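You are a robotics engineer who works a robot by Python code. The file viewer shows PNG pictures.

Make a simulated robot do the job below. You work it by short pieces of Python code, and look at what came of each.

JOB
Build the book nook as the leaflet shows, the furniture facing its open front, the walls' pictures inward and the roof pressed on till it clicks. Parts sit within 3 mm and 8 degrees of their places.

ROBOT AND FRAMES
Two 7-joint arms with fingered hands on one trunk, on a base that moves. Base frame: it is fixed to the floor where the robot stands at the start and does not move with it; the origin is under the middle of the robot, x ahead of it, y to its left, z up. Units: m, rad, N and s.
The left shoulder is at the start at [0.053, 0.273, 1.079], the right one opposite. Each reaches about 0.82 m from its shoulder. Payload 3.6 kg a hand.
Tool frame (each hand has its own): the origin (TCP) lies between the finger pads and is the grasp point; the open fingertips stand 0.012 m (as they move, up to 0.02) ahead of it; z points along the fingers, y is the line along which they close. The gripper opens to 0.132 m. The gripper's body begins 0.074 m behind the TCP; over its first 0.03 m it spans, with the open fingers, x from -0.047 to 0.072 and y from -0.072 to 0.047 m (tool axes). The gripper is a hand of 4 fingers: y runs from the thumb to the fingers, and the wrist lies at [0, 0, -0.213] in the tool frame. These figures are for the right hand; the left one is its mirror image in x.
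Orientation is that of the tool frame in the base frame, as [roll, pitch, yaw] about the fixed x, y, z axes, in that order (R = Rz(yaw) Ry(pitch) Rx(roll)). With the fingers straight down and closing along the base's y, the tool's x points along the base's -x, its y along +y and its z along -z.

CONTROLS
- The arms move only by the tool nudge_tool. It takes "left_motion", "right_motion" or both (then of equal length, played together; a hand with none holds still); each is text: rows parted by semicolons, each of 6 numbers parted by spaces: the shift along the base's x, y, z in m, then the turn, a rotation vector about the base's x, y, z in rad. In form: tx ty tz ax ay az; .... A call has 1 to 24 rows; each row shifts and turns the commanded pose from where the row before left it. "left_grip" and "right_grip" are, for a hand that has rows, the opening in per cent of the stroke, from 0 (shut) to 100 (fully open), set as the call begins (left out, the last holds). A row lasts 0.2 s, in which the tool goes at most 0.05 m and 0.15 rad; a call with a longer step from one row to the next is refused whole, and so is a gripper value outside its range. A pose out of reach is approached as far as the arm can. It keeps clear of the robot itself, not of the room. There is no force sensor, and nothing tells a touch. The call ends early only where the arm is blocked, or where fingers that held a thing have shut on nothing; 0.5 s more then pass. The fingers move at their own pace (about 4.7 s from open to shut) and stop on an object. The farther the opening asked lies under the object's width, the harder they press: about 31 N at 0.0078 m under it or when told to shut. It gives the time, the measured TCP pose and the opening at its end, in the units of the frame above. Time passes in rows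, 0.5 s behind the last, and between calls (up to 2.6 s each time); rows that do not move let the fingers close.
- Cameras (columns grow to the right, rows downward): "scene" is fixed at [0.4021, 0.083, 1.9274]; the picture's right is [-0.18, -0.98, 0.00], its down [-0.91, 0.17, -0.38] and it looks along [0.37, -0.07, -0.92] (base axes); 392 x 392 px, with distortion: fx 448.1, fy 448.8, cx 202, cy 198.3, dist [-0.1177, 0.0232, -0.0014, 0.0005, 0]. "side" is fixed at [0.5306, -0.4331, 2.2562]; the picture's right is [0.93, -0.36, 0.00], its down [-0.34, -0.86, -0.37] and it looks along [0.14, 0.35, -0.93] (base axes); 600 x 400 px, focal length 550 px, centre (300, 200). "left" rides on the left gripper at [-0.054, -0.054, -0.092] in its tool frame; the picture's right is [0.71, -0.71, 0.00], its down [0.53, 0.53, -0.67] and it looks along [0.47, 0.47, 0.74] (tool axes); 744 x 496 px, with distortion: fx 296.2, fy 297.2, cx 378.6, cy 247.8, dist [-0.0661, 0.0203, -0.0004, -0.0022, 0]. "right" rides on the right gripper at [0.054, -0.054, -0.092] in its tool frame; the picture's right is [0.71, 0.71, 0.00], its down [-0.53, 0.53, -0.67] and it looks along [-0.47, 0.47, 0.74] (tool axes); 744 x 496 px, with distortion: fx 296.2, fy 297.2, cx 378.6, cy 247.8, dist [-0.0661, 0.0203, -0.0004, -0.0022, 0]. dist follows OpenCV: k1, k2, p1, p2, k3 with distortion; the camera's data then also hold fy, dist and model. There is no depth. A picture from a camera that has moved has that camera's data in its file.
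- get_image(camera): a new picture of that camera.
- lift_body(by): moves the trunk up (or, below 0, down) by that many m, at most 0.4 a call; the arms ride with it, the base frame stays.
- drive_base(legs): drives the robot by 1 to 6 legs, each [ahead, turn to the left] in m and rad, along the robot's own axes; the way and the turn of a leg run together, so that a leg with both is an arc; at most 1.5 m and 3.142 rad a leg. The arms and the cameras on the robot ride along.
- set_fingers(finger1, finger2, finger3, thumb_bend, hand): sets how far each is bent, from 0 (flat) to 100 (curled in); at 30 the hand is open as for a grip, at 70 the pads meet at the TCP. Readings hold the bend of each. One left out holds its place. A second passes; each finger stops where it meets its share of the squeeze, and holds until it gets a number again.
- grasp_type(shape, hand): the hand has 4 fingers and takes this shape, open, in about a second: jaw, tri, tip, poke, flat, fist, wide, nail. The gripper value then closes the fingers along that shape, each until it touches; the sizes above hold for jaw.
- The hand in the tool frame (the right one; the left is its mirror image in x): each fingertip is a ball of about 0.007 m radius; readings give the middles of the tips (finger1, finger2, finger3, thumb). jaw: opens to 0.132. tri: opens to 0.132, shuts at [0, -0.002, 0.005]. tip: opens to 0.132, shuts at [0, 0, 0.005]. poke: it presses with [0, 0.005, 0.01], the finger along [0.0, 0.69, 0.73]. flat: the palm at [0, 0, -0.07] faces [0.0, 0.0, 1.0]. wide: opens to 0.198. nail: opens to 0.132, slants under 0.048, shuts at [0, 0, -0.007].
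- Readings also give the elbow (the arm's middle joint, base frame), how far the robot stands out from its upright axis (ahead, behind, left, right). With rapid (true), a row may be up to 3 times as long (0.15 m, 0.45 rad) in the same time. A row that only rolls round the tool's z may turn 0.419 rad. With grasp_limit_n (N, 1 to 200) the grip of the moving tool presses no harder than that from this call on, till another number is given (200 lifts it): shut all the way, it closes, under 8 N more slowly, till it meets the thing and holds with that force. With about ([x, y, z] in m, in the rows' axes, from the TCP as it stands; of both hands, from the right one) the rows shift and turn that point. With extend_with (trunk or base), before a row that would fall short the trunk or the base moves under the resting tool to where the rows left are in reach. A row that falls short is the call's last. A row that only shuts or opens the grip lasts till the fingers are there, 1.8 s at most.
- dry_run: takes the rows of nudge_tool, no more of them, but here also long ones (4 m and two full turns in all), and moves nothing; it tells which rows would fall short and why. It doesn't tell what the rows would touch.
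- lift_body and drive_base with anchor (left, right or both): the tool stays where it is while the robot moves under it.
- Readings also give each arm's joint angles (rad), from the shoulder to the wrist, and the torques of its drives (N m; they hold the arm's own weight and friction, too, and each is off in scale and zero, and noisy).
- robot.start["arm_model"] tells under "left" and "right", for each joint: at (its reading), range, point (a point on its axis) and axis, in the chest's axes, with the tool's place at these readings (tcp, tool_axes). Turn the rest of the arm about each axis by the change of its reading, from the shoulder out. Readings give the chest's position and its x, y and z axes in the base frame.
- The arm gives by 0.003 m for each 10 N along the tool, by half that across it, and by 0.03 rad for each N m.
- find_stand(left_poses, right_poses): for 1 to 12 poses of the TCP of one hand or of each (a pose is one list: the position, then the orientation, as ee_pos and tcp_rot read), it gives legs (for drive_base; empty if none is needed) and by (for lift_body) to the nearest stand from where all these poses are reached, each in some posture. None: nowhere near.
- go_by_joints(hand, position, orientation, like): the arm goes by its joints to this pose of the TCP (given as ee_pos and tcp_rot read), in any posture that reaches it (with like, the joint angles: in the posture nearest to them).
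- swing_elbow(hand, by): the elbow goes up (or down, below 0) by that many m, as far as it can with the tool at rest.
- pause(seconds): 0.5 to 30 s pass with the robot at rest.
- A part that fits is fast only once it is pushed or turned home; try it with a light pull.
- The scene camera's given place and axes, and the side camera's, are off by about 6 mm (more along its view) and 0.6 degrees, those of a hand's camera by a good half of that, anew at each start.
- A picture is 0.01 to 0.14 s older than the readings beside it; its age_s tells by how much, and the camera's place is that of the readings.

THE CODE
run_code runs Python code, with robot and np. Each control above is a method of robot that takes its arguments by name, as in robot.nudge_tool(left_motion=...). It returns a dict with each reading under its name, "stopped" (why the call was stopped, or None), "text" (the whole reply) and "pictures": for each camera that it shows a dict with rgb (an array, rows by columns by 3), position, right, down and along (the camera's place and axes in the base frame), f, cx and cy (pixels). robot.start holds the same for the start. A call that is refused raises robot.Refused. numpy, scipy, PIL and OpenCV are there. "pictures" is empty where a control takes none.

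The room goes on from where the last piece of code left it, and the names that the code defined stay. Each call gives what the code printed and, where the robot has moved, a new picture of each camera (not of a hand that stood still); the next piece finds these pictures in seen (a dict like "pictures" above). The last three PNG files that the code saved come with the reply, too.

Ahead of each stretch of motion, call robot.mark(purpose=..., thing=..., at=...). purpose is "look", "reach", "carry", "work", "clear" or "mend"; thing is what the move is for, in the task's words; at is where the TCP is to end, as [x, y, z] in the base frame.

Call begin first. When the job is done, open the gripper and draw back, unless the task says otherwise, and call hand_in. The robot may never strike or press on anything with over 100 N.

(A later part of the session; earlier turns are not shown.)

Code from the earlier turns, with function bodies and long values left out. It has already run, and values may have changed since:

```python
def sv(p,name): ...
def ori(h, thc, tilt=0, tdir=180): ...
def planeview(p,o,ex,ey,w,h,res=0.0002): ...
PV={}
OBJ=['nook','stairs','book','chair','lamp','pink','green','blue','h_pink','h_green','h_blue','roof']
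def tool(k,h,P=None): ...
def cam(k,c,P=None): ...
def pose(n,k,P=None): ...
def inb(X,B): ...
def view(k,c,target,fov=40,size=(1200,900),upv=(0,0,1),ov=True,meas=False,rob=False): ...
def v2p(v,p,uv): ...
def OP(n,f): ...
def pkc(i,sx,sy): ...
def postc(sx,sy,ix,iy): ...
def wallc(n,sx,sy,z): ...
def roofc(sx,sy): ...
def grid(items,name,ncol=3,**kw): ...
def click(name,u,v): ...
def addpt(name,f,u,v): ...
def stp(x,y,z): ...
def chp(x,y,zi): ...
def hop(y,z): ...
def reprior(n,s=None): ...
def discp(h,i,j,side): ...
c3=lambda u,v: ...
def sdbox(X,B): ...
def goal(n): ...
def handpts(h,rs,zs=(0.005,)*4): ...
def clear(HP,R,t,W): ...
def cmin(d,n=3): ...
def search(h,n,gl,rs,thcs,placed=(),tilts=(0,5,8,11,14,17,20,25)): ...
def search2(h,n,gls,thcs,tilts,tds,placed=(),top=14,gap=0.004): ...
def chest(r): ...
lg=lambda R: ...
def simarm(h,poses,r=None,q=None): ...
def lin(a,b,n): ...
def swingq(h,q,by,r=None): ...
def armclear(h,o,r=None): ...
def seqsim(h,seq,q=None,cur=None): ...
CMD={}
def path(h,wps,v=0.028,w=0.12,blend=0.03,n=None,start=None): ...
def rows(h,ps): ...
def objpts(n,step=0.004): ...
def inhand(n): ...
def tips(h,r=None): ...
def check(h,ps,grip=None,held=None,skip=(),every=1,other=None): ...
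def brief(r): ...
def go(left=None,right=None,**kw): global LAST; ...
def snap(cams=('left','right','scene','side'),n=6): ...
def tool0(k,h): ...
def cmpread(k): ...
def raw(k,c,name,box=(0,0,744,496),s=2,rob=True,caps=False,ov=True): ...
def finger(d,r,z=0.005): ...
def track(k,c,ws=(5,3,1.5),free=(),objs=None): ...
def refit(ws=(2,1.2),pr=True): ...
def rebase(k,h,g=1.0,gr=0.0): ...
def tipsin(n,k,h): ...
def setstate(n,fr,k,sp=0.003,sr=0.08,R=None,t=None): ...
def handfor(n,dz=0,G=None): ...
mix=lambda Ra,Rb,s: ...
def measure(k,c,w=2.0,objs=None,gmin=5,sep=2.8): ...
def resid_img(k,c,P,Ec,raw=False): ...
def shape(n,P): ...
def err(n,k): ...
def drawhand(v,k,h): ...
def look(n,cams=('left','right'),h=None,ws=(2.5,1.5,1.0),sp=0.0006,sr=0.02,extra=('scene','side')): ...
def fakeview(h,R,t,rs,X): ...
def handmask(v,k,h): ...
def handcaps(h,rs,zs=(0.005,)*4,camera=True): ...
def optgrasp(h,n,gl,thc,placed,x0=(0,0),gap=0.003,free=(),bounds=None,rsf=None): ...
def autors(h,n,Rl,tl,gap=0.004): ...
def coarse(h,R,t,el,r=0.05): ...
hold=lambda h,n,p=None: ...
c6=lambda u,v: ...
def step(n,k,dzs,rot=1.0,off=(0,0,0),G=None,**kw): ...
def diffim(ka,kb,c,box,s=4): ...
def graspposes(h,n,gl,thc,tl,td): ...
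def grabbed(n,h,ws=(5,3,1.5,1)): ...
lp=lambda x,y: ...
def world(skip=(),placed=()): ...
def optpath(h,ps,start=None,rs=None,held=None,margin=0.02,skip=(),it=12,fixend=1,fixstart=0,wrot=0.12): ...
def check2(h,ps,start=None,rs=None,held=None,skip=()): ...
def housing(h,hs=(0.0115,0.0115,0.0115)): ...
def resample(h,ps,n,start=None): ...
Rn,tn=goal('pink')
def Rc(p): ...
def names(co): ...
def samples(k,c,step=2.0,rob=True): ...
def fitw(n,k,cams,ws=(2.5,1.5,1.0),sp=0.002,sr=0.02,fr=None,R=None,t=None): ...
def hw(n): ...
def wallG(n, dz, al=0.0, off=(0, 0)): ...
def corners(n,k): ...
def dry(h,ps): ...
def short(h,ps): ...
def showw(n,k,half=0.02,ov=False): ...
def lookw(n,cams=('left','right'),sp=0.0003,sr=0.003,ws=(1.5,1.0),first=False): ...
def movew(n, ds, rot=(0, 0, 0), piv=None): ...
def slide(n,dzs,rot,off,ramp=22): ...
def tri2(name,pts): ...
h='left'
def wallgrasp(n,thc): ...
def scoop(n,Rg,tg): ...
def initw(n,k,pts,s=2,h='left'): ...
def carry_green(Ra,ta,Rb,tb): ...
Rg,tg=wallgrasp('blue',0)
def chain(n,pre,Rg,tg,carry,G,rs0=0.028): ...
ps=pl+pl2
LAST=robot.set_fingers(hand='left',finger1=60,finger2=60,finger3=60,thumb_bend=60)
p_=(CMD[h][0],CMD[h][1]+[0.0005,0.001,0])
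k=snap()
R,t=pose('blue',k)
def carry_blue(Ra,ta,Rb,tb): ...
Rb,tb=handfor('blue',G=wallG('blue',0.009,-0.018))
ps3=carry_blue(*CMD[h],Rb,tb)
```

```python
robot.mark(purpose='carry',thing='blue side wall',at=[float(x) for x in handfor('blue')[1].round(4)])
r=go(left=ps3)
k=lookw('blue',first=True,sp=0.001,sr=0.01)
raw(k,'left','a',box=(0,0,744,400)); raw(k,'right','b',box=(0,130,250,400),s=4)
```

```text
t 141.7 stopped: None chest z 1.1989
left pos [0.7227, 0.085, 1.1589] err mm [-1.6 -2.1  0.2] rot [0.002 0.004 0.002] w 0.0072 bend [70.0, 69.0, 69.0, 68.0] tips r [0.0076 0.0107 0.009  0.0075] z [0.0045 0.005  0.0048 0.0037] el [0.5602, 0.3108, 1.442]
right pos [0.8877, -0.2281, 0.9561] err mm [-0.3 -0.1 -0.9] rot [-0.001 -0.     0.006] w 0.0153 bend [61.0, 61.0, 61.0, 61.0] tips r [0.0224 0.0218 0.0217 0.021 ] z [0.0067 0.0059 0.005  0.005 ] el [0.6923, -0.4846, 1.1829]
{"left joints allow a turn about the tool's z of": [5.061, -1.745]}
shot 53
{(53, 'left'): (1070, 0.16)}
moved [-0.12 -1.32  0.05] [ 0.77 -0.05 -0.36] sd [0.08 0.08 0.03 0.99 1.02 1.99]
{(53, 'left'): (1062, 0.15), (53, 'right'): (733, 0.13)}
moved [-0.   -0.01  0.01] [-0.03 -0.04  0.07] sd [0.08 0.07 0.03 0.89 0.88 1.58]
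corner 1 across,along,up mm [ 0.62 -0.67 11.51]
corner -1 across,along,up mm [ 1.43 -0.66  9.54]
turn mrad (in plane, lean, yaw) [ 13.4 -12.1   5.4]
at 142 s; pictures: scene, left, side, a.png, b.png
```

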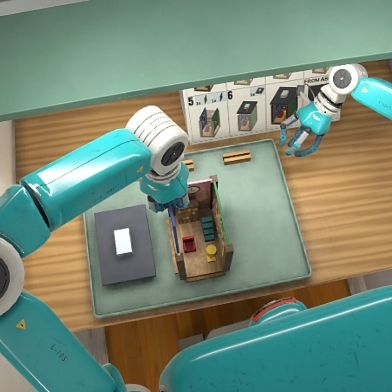

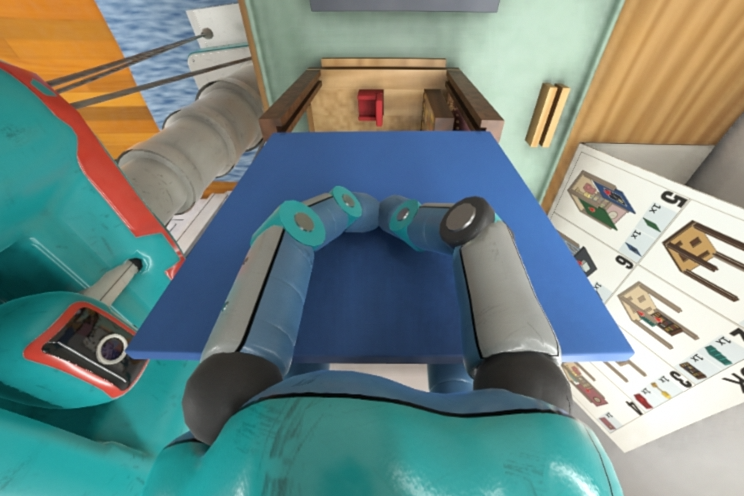

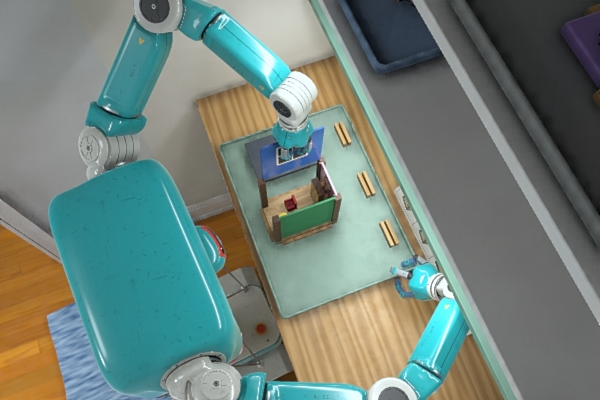

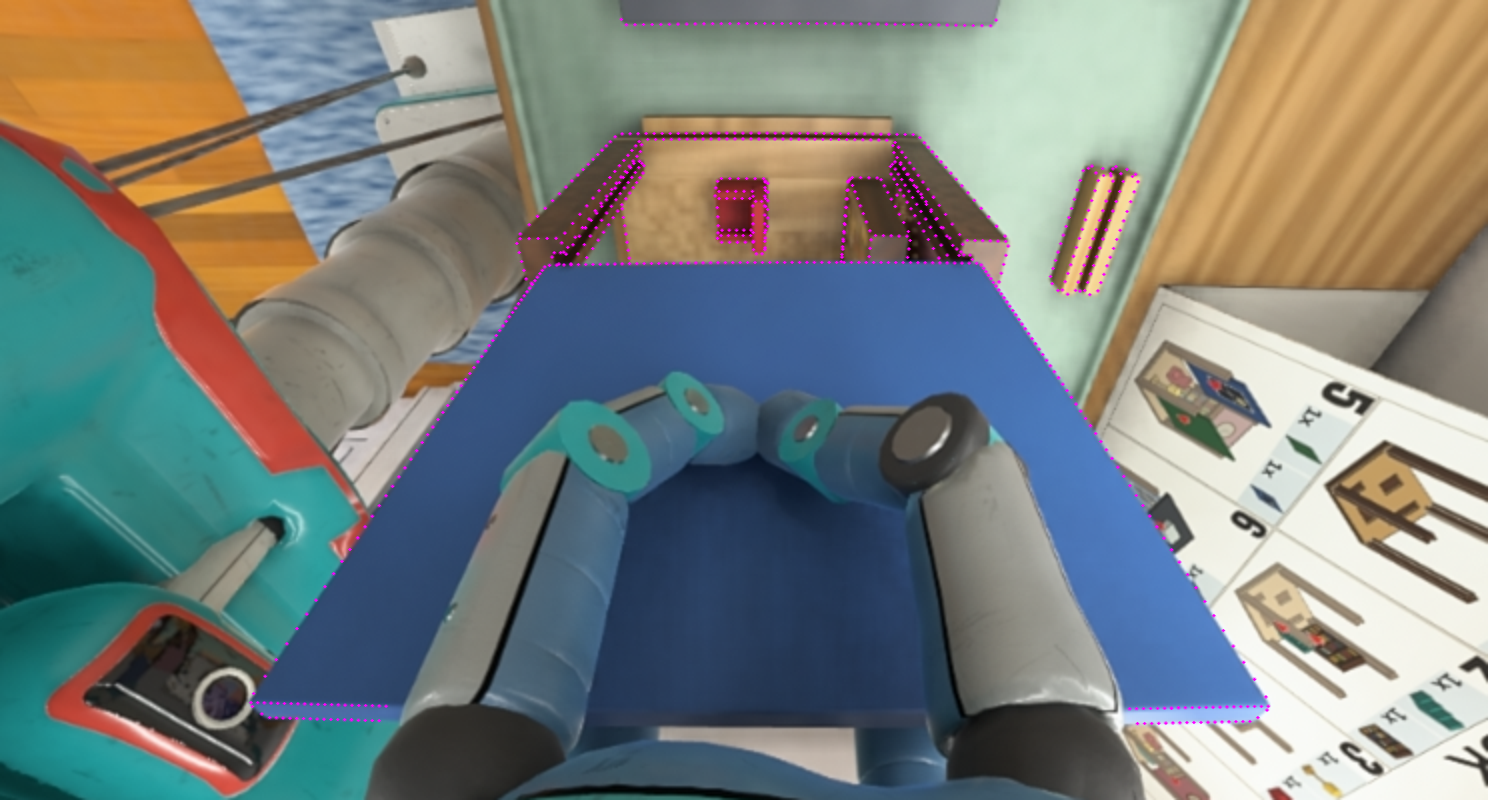

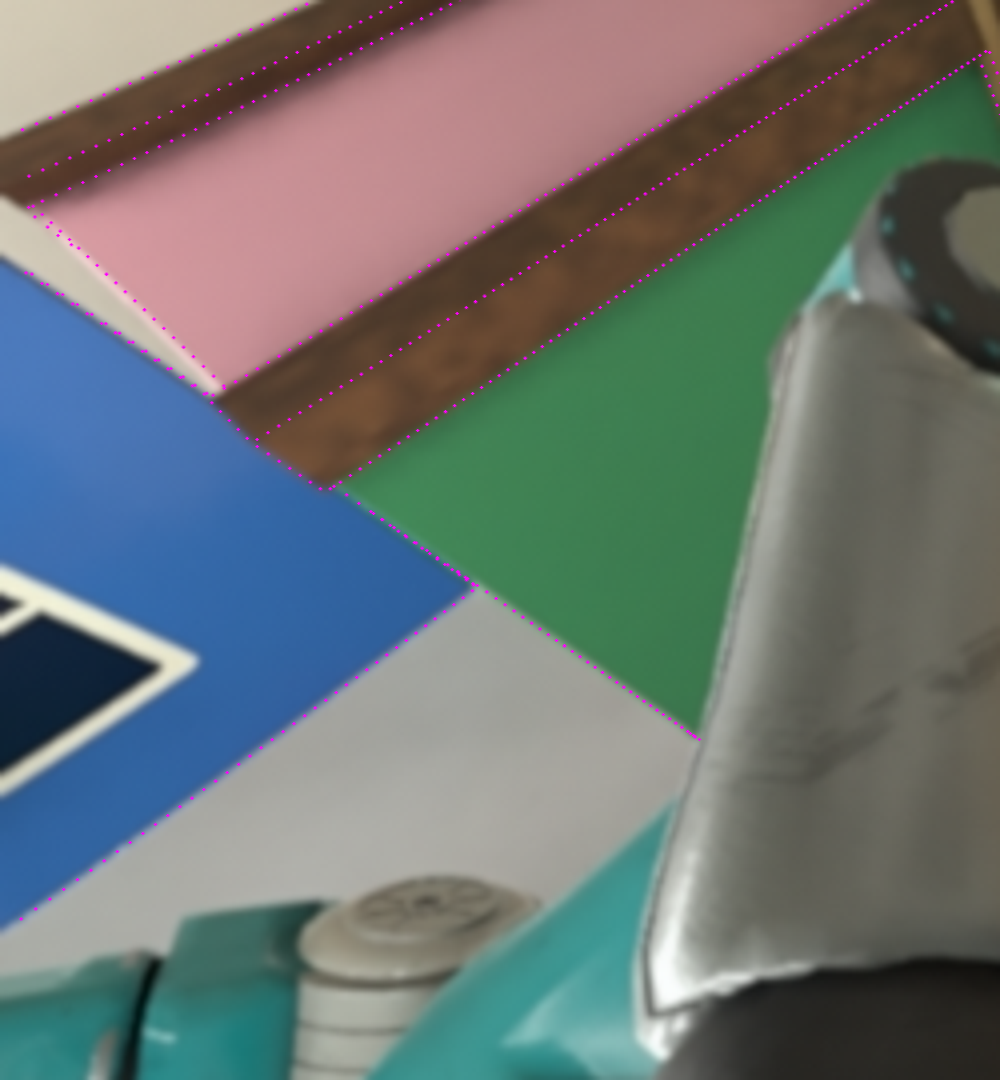

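```python
r=go(left=movew('blue',[(-0.5,0.3,-2),(-0.9,0.6,-4.8),(-0.9,0.6,-7.2)],rot=(0,0,-6)))
k=lookw('blue')
it=showw('blue',k); grid([it[2],it[3]],'a',ncol=2,size=(600,600),ov=True)
```

```text
t 142.8 stopped: None chest z 1.1989
left pos [0.7236, 0.086, 1.1518] err mm [-0.1 -0.2  0.3] rot [0.002 0.004 0.008] w 0.0071 bend [70.0, 69.0, 69.0, 68.0] tips r [0.0076 0.0107 0.009  0.0075] z [0.0045 0.005  0.0048 0.0037] el [0.5603, 0.3121, 1.4405]
right pos [0.8877, -0.2281, 0.9561] err mm [-0.3 -0.1 -0.9] rot [-0.001 -0.     0.006] w 0.0153 bend [61.0, 61.0, 61.0, 61.0] tips r [0.0224 0.0218 0.0217 0.021 ] z [0.0067 0.0059 0.005  0.005 ] el [0.6923, -0.4846, 1.1829]
{"left joints allow a turn about the tool's z of": [5.061, -1.745]}
shot 54
{(54, 'left'): (1044, 0.16), (54, 'right'): (695, 0.13)}
moved [-0.02  0.04 -0.  ] [-0.02  0.   -0.01] sd [0.08 0.07 0.03 0.79 0.8  1.34]
corner 1 across,along,up mm [ 0.03 -0.18  3.29]
corner -1 across,along,up mm [ 0.85 -0.16  1.35]
turn mrad (in plane, lean, yaw) [ 13.2 -11.    5.5]
at 143 s; pictures: scene, left, side, a.png
```

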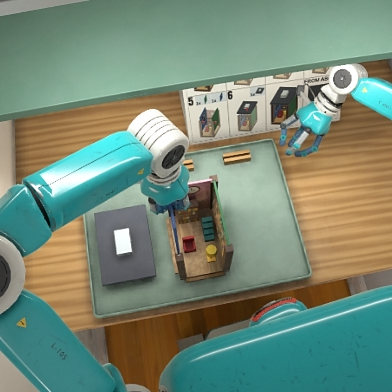

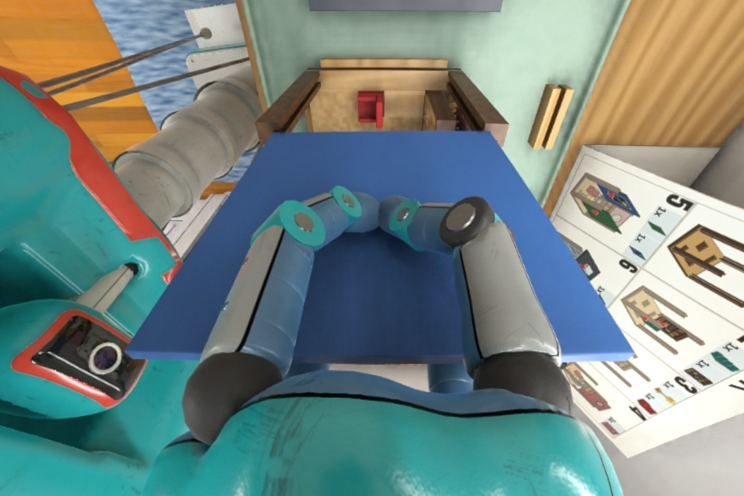

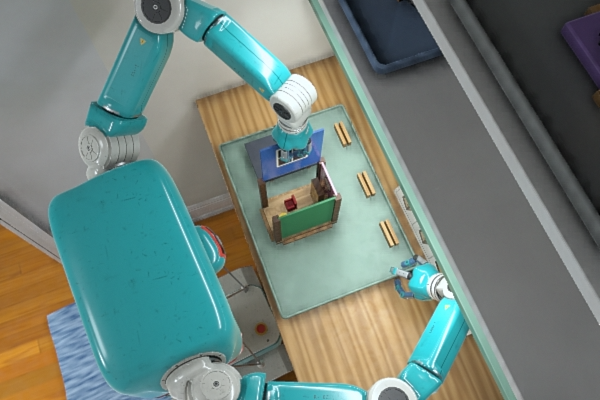

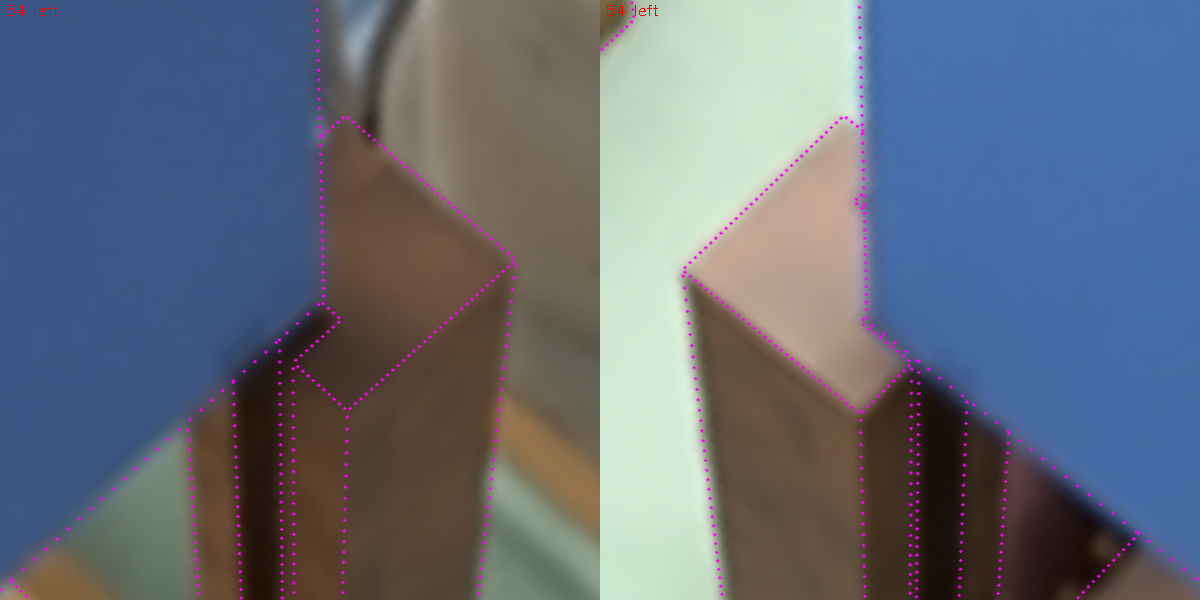

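```python
p1=movew('blue',[(-0.55,0.1,-0.4)],rot=(0,0,-5.5))[0]
r=go(left=[p1]+[(p1[0],p1[1]+[0,0,-z*1e-3]) for z in(0.9,2.3,4.0,6.0)])
k=lookw('blue',sp=0.001,sr=0.01,ws=(2.5,1.5,1))
it=showw('blue',k); grid([it[2],it[3]],'a',ncol=2,size=(600,600),ov=False)
```

```text
t 144.4 stopped: None chest z 1.1989
left pos [0.7226, 0.0833, 1.146] err mm [-1.  -2.4  0.9] rot [ 0.001 -0.005  0.004] w 0.0071 bend [70.0, 69.0, 69.0, 68.0] tips r [0.0076 0.0107 0.009  0.0075] z [0.0045 0.005  0.0048 0.0037] el [0.5629, 0.311, 1.4385]
right pos [0.8876, -0.2281, 0.9562] err mm [-0.4 -0.1 -0.8] rot [-0.001 -0.     0.006] w 0.0153 bend [61.0, 61.0, 61.0, 61.0] tips r [0.0224 0.0218 0.0217 0.021 ] z [0.0067 0.0059 0.005  0.005 ] el [0.6923, -0.4846, 1.1829]
{"left joints allow a turn about the tool's z of": [5.061, -1.745]}
shot 55
{(55, 'left'): (1040, 0.15), (55, 'right'): (700, 0.14)}
moved [ 0.01 -0.24 -0.04] [ 0.19  0.01 -0.09] sd [0.08 0.08 0.03 0.87 0.9  1.58]
corner 1 across,along,up mm [-0.41 -0.9  -2.27]
corner -1 across,along,up mm [-0.64 -0.9  -2.83]
turn mrad (in plane, lean, yaw) [  3.7 -11.7  -1.6]
at 144 s; pictures: scene, left, side, a.png
```

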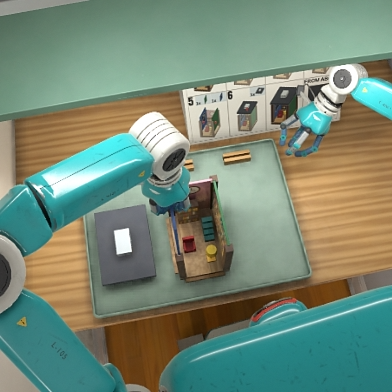

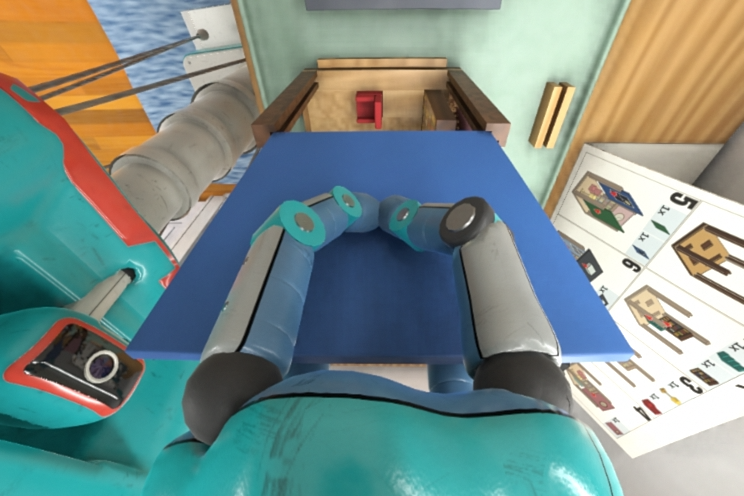

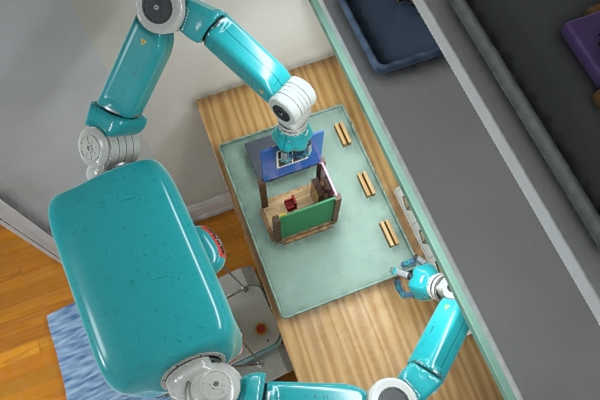

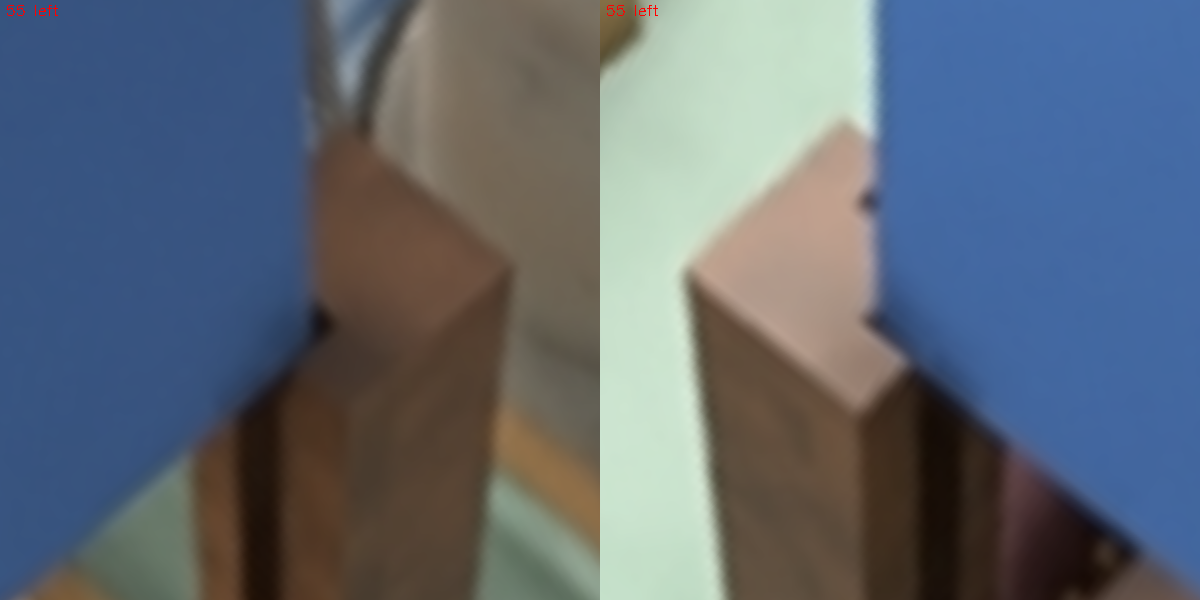

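```python
dz=[3,8,15,24,35,48,62,76,90,104,118,131,142,149.5,153.8,156,157.3]
ps=slide('blue',dz,(-7,11,1),(0.5,0.6),ramp=30); print(short(h,ps)); check(h,ps[-1:],held='blue')
r=go(left=ps)
k=lookw('blue',sp=0.001,sr=0.01,ws=(2.5,1.5,1)); err('blue',k)
raw(k,'left','a',box=(0,0,744,450))
```

```text
None
0 [0.722 0.087 0.988] el [0.619 0.293 1.378] [('book', 28.5), ('nook', 30.7), ('pink', 36.7)] [('nook', -3.9), ('pink', 2.6)]
q [ 2.07  0.76 -2.09  1.97 -1.15  0.86  1.96] q7 range 1.96 1.96 q6 max 0.86 q3 min -2.09
t 148.3 stopped: None chest z 1.1987
left pos [0.722, 0.0858, 0.9888] err mm [-0.3 -1.5  1. ] rot [ 0.002 -0.004  0.004] w 0.0071 bend [70.0, 69.0, 69.0, 68.0] tips r [0.0076 0.0107 0.009  0.0075] z [0.0045 0.005  0.0048 0.0037] el [0.6174, 0.294, 1.3746]
right pos [0.8876, -0.2282, 0.9562] err mm [-0.4 -0.2 -0.8] rot [-0.001 -0.     0.006] w 0.0153 bend [61.0, 61.0, 61.0, 61.0] tips r [0.0224 0.0218 0.0217 0.021 ] z [0.0067 0.0059 0.005  0.005 ] el [0.6923, -0.4846, 1.1829]
{"left joints allow a turn about the tool's z of": [5.061, -1.571]}
shot 56
{(56, 'left'): (1330, 0.17), (56, 'right'): (665, 0.13)}
moved [-0.13  0.25 -0.01] [-0.16 -0.05 -0.14] sd [0.1  0.11 0.05 1.38 1.46 3.11]
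corner 1 across,along,up mm [   0.17    0.5  -159.65]
corner -1 across,along,up mm [   0.02    0.5  -159.87]
turn mrad (in plane, lean, yaw) [ 1.5  0.1 -1. ]
blue off goal mm [-0.5  0.1  0.3] rot deg [-0.01  0.08 -0.06]
at 148 s; pictures: scene, left, side, a.png
```

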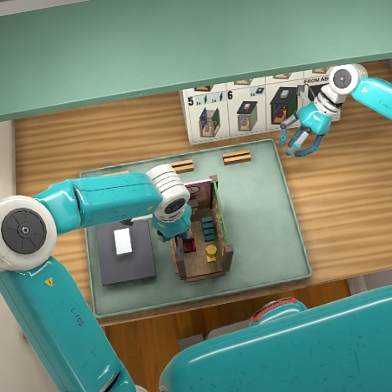

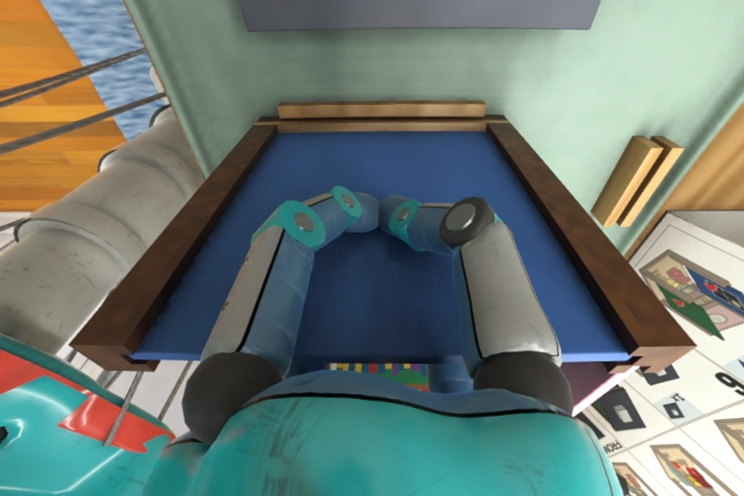

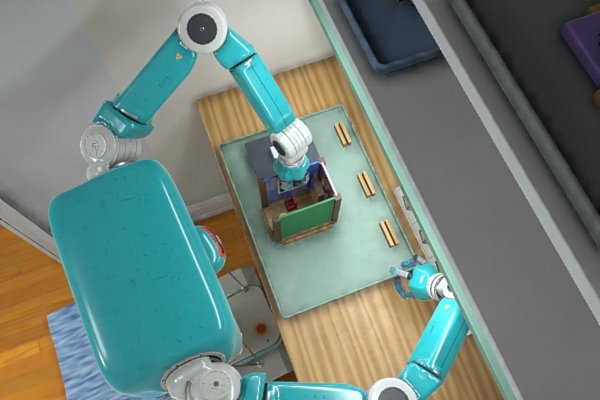

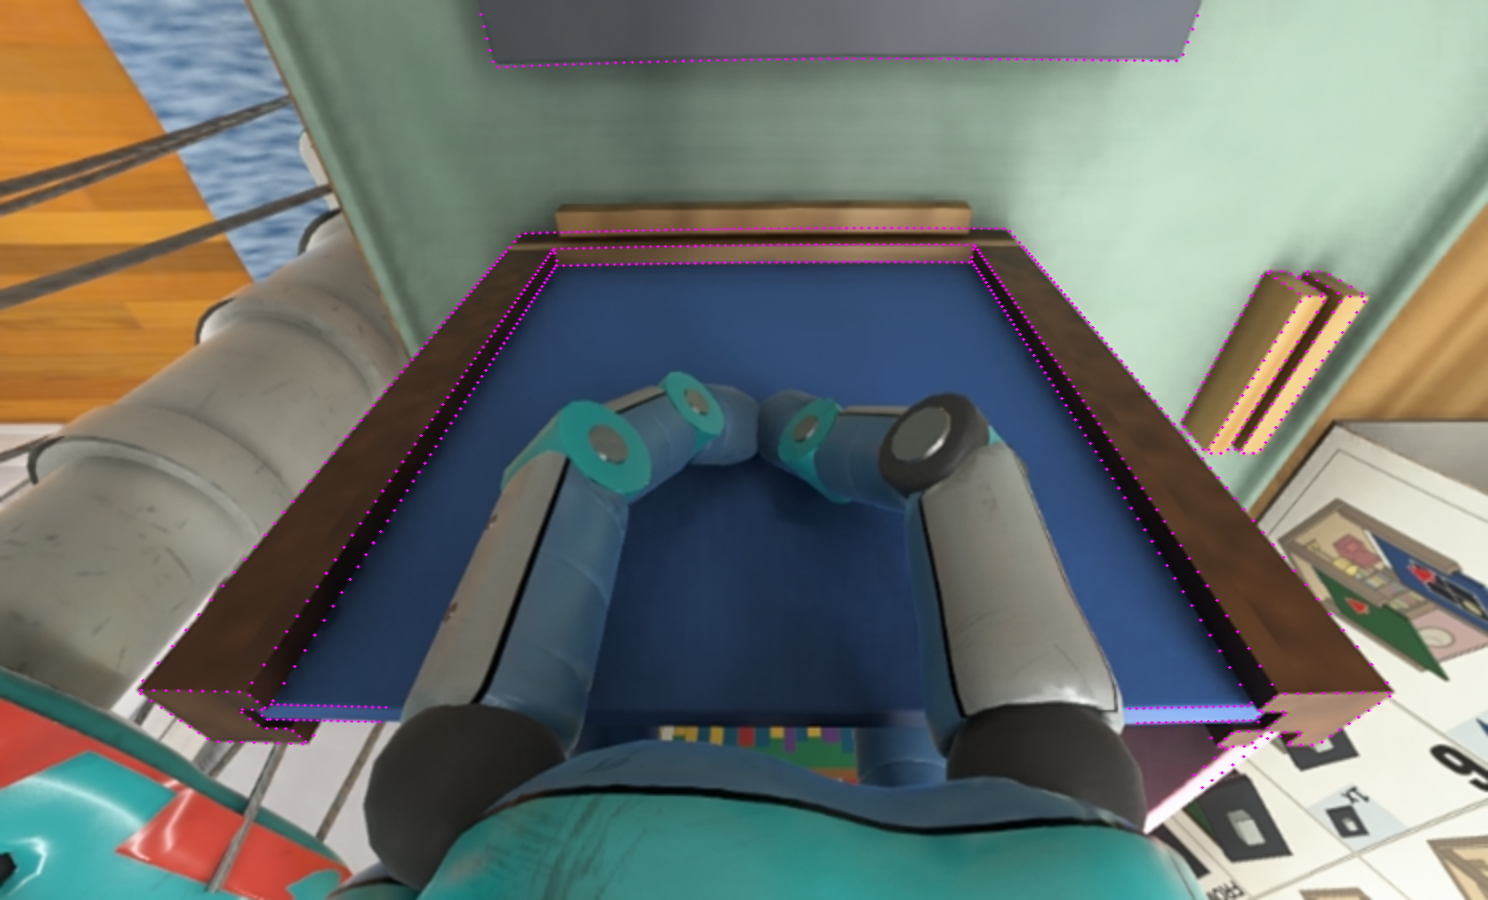

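```python
setstate('blue','world',k)
ey=-np.array([0.5,0,0.866]); o=np.array([1.051,0.02,0.9745])-ey*0.02
a=planeview(cam(33,'right'),o,[0,-1,0],ey,0.45,0.15,res=0.0003); b=planeview(cam(32,'right'),o,[0,-1,0],ey,0.45,0.15,res=0.0003); c=planeview(cam(1,'right'),o,[0,-1,0],ey,0.45,0.15,res=0.0003); d=planeview(cam(0,'scene'),o,[0,-1,0],ey,0.45,0.15,res=0.0003)
sv(np.vstack([a,b,d]),'a.png')
grid([(42,'right',[0.81,0.2,0.885],0.07),(30,'right',[0.70,0.15,0.885],0.07),(4,'left',[0.80,0.17,0.885],0.07),(43,'left',[0.83,0.16,0.885],0.05)],'b',ncol=2,size=(700,600))
```

```text
at 148 s; pictures: a.png, b.png
```

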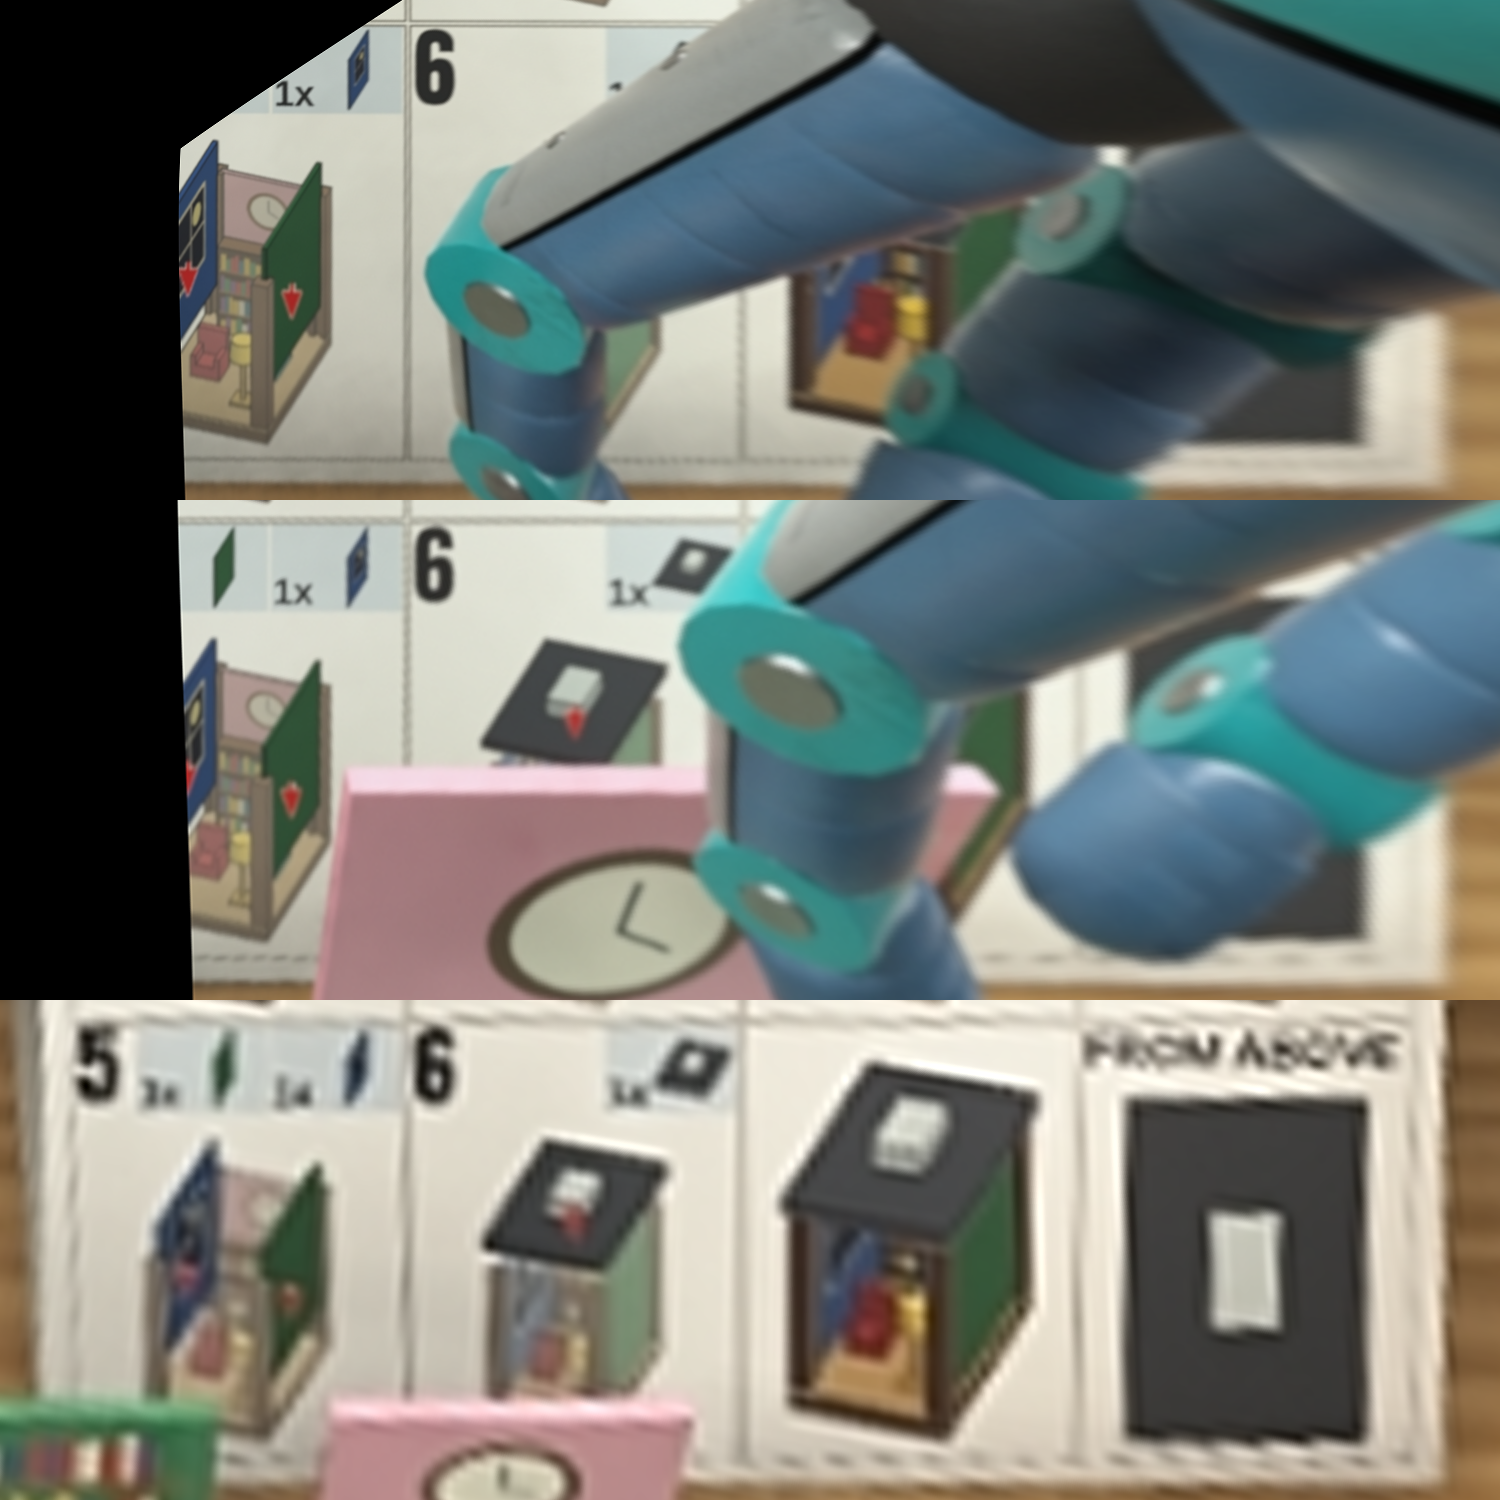

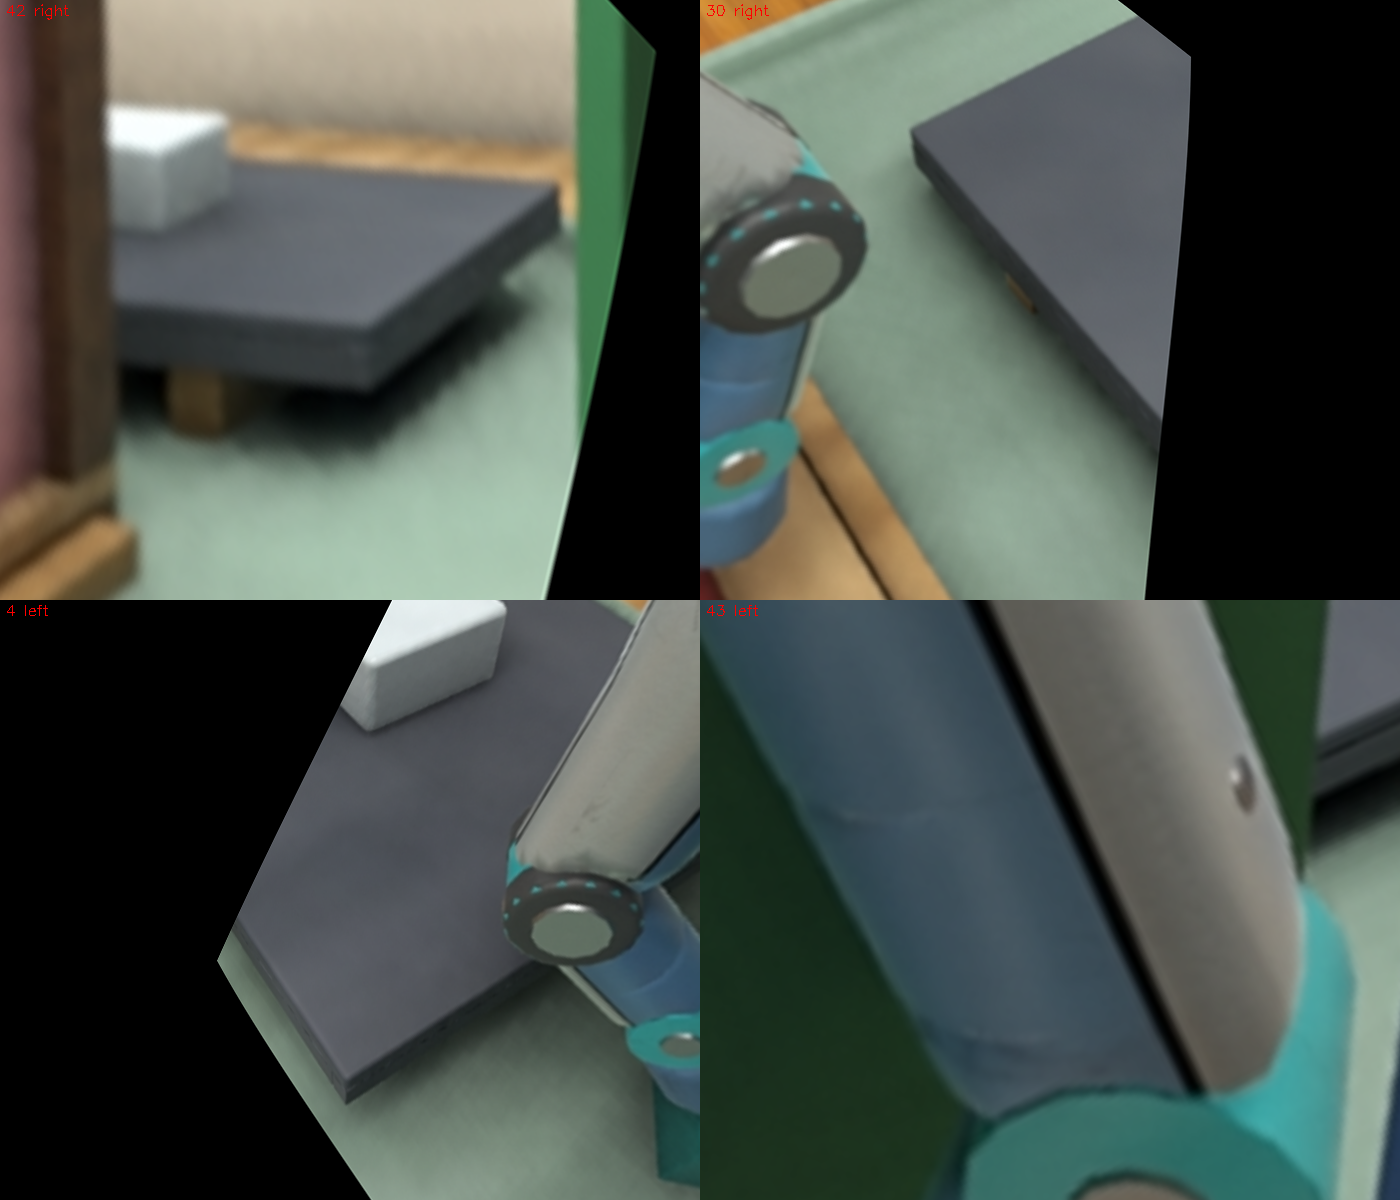

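```python
R,t=pose('roof',None); a_,b_=PV['roofd'][:2]
for kk,c,o,ex,w_ in[(44,'left',t+[a_,-0.055,0.003],[0,1,0],0.02),(42,'right',t+[0.04,-b_,0.003],[1,0,0],0.045),(30,'right',t+[-0.085,-b_,0.003],[1,0,0],0.1),(4,'left',t+[0.03,-b_,0.003],[1,0,0],0.05)]:
    im=planeview(cam(kk,c),o,ex,[0,0,-1],w_,0.017,res=0.0005).astype(float).mean((1,2)); print(kk,im.round(0).astype(int).tolist())
print([round(3-0.5*i,1) for i in range(34)])
Ra,ta=CMD[h]; Rg=R@ori(h,90); tg=t+[0,0,0.0138]
ps=path(h,[(Ra,ta+[0,0,0.088]),(Rg,[0.735,0.15,1.075]),(Rg,tg+[0,0,0.085]),(Rg,tg+[0,0,0.02])],v=0.028,w=0.12,blend=0.022)+[(Rg,tg+[0,0,z]) for z in(0.011,0.005)]
check(h,ps,grip=58); print(short(h,ps))
```

```text
44 [39, 39, 39, 39, 39, 39, 39, 39, 39, 39, 39, 39, 39, 39, 39, 39, 39, 39, 39, 39, 39, 39, 39, 39, 39, 39, 39, 40, 40, 40, 40, 40, 40, 40]
42 [103, 103, 103, 102, 98, 92, 83, 74, 64, 58, 53, 51, 50, 49, 49, 49, 50, 51, 51, 51, 51, 51, 51, 51, 50, 50, 49, 47, 43, 39, 33, 28, 24, 21]
30 [77, 77, 75, 72, 67, 61, 54, 47, 43, 41, 39, 39, 39, 38, 38, 38, 37, 37, 37, 37, 37, 37, 37, 37, 36, 36, 37, 37, 38, 38, 39, 39, 40, 40]
4 [39, 38, 37, 36, 35, 35, 35, 36, 36, 37, 37, 38, 38, 38, 38, 38, 39, 39, 39, 40, 40, 40, 40, 41, 41, 42, 44, 47, 49, 52, 54, 55, 56, 56]
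[3.0, 2.5, 2.0, 1.5, 1.0, 0.5, 0.0, -0.5, -1.0, -1.5, -2.0, -2.5, -3.0, -3.5, -4.0, -4.5, -5.0, -5.5, -6.0, -6.5, -7.0, -7.5, -8.0, -8.5, -9.0, -9.5, -10.0, -10.5, -11.0, -11.5, -12.0, -12.5, -13.0, -13.5]
0 [0.722 0.087 0.999] el [0.615 0.297 1.382] [('blue', -1.7), ('book', 32.5), ('nook', 37.6)] 
1 [0.722 0.087 1.02 ] el [0.606 0.301 1.392] [('blue', 0.1), ('nook', 37.7), ('pink', 40.2)] 
2 [0.722 0.087 1.048] el [0.596 0.307 1.404] [('blue', 2.0), ('nook', 42.1), ('pink', 47.6)] 
3 [0.724 0.094 1.07 ] el [0.586 0.314 1.412] [('blue', 14.9), ('nook', 49.0), ('pink', 53.7)] 
4 [0.728 0.115 1.075] el [0.577 0.33  1.412] [('blue', 21.5), ('nook', 47.1), ('pink', 52.6)] 
5 [0.733 0.142 1.073] el [0.569 0.347 1.408] [('blue', 34.4), ('nook', 44.4), ('pink', 54.3)] 
6 [0.737 0.163 1.058] el [0.567 0.359 1.4  ] [('blue', 41.7), ('nook', 44.5), ('pink', 57.3)] 
7 [0.739 0.179 1.036] el [0.569 0.367 1.389] [('nook', 49.2), ('blue', 50.4), ('pink', 62.5)] 
8 [0.741 0.196 1.013] el [0.571 0.375 1.378] [('nook', 58.3), ('blue', 62.0), ('pink', 71.6)] 
9 [0.742 0.208 0.989] el [0.576 0.379 1.366] [('roof', 63.3), ('nook', 68.3), ('blue', 72.5)] 
10 [0.743 0.21  0.962] el [0.586 0.376 1.353] [('roof', 36.7), ('nook', 69.7), ('blue', 74.2)] 
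11 [0.743 0.21  0.94 ] el [0.595 0.373 1.342] [('roof', 16.8), ('table', 59.4), ('nook', 68.9)] 
12 [0.743 0.21  0.93 ] el [0.599 0.371 1.336] [('roof', 9.3), ('table', 48.6), ('nook', 68.1)] 
13 [0.743 0.21  0.921] el [0.602 0.369 1.331] [('roof', 7.5), ('table', 39.6), ('nook', 67.7)] 
14 [0.743 0.21  0.915] el [0.605 0.368 1.327] [('roof', 6.6), ('table', 33.6), ('nook', 67.7)] 
q [ 1.86  0.96 -2.22  1.92 -1.35  0.78  1.77] q7 range 1.7 1.95 q6 max 1.08 q3 min -2.22
None
at 148 s; pictures: scene, side
```

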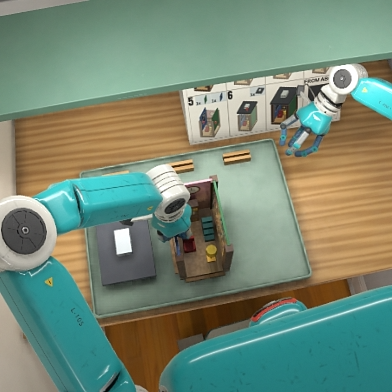

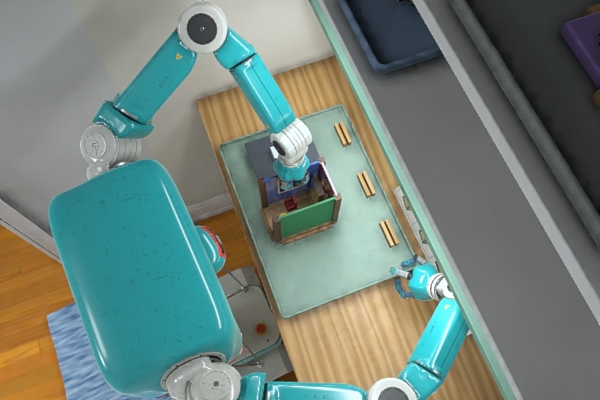

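```python
im=planeview(cam(43,'left'),t+[a_,-0.0,0.003],[0,1,0],0.015,0.017,res=0.0005).astype(float).mean((1,2)); print(im.round(0).astype(int).tolist())
ps=path(h,[(Ra,ta+[0,0,0.088]),(Rg,[0.735,0.15,1.075]),(Rg,tg+[-0.002,-0.018,0.09]),(Rg,tg+[0,-0.001,0.022])],v=0.028,w=0.12,blend=0.022)+[(Rg,tg+[0,0,z]) for z in(0.012,0.005)]
print(simarm(h,ps)[:,8].max(),cmin(clear(handpts(h,[0.045]*4),*ps[-4],world())))
robot.mark(purpose='clear',thing='blue side wall',at=[0.722,0.087,1.076])
LAST=robot.set_fingers(hand='left',finger1=60,finger2=60,finger3=60,thumb_bend=60); brief(LAST)
assert tips('left')[0].min()>0.018
k=snap(); track(k,h,(4,2,1.2),objs=[o for o in OBJ if o!='blue']); fitw('blue',k,('left','right'),ws=(2,1.2,1),sp=0.0006,sr=0.005); err('blue',k)
robot.mark(purpose='reach',thing='roof',at=[float(x) for x in tg.round(4)])
r=go(left=ps,left_grip=56)
k=snap()
for c in('left','right'): track(k,c,(4,2,1.2))
print(tipsin('roof',k,h)); R,t=tool(k,h); print(lg(R@Rg.T),t-tg)
raw(k,'left','a')
tn=pose('nook',None)[1]
for c in('scene','side'): measure(k,c,1.2)
grid([(k,'scene',tn+[0,0,0.08],0.14),(k,'side',tn+[0,0,0.08],0.14)],'b',ncol=2,size=(700,700),ov=True)
```

```text
Traceback (most recent call last):
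  File "code132", line 1, in <module>
    im=planeview(cam(43,'left'),t+[a_,-0.0,0.003],[0,1,0],0.015,0.017,res=0.0005).astype(float).mean((1,2)); print(im.round(0).astype(int).tolist())
       ~~~~~~~~~^^^^^^^^^^^^^^^^^^^^^^^^^^^^^^^^^^^^^^^^^^^^^^^^^^^^^^^^^^^^^^^^^
TypeError: planeview() missing 1 required positional argument: 'h'
at 148 s; pictures: none, as the robot has not moved
```

```python
ps=path(h,[(Ra,ta+[0,0,0.088]),(Rg,[0.735,0.15,1.075]),(Rg,tg+[-0.002,-0.018,0.09]),(Rg,tg+[0,-0.001,0.022])],v=0.028,w=0.12,blend=0.022)+[(Rg,tg+[0,0,z]) for z in(0.012,0.005)]
print(simarm(h,ps)[:,8].max(),cmin(clear(handpts(h,[0.045]*4),*ps[-4],world())))
robot.mark(purpose='clear',thing='blue side wall',at=[0.722,0.087,1.076])
LAST=robot.set_fingers(hand='left',finger1=60,finger2=60,finger3=60,thumb_bend=60); brief(LAST)
assert tips('left')[0].min()>0.018
k=snap(); track(k,h,(4,2,1.2),objs=[o for o in OBJ if o!='blue']); fitw('blue',k,('left','right'),ws=(2,1.2,1),sp=0.0006,sr=0.005); err('blue',k)
robot.mark(purpose='reach',thing='roof',at=[float(x) for x in tg.round(4)])
r=go(left=ps,left_grip=56)
k=snap()
for c in('left','right'): track(k,c,(4,2,1.2))
print(tipsin('roof',k,h)); R,t=tool(k,h); print(lg(R@Rg.T),t-tg)
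raw(k,'left','a')
tn=pose('nook',None)[1]
grid([(k,'scene',tn+[0,0,0.08],0.14),(k,'side',tn+[0,0,0.08],0.14)],'b',ncol=2,size=(700,700),ov=True)
```

```text
0.3708493165965291 [('roof', 17.7), ('table', 60.8), ('nook', 64.5)]
t 149.3 stopped: None chest z 1.1987
left pos [0.722, 0.086, 0.9883] err mm [-0.3 -1.3  0.5] rot [ 0.002 -0.004  0.004] w 0.0161 bend [62.0, 61.0, 61.0, 59.0] tips r [0.0205 0.0215 0.0219 0.0227] z [0.0055 0.0046 0.0051 0.0055] el [0.6174, 0.294, 1.3746]
right pos [0.8877, -0.228, 0.9561] err mm [-0.3  0.  -0.9] rot [-0.001 -0.     0.006] w 0.0153 bend [61.0, 61.0, 61.0, 61.0] tips r [0.0224 0.0218 0.0217 0.021 ] z [0.0067 0.0059 0.005  0.005 ] el [0.6923, -0.4846, 1.1829]
shot 57
{(57, 'left'): (1265, 0.17), (57, 'right'): (663, 0.13)}
moved [-0.07  0.31 -0.02] [-0.03 -0.01  0.06] sd [0.11 0.12 0.06 1.04 1.44 2.7 ]
blue off goal mm [-0.57  0.4   0.28] rot deg [-0.04  0.08  0.  ]
t 152.8 stopped: None chest z 1.1983
left pos [0.7411, 0.2094, 0.9155] err mm [-1.6 -1.   0.9] rot [ 0.    -0.002  0.006] w 0.0735 bend [48.0, 48.0, 48.0, 48.0] tips r [0.0438 0.0429 0.043  0.0434] z [0.0051 0.0052 0.0047 0.0049] el [0.5991, 0.3774, 1.3233]
right pos [0.8877, -0.2282, 0.9558] err mm [-0.3 -0.2 -1.2] rot [-0.001 -0.     0.006] w 0.0153 bend [61.0, 61.0, 61.0, 61.0] tips r [0.0224 0.0218 0.0217 0.021 ] z [0.0067 0.0059 0.005  0.005 ] el [0.6923, -0.4846, 1.1829]
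{"left joints allow a turn about the tool's z of": [4.712, -1.396]}
shot 58
[[-0.0317  0.03    0.0138]
 [-0.0302 -0.0305  0.0138]
 [ 0.0304 -0.0306  0.0141]
 [ 0.0301  0.0312  0.0139]]
[-0.0004  0.0021  0.0048] [ 0.     -0.0001  0.0051]
at 153 s; pictures: scene, left, side, a.png, b.png
```

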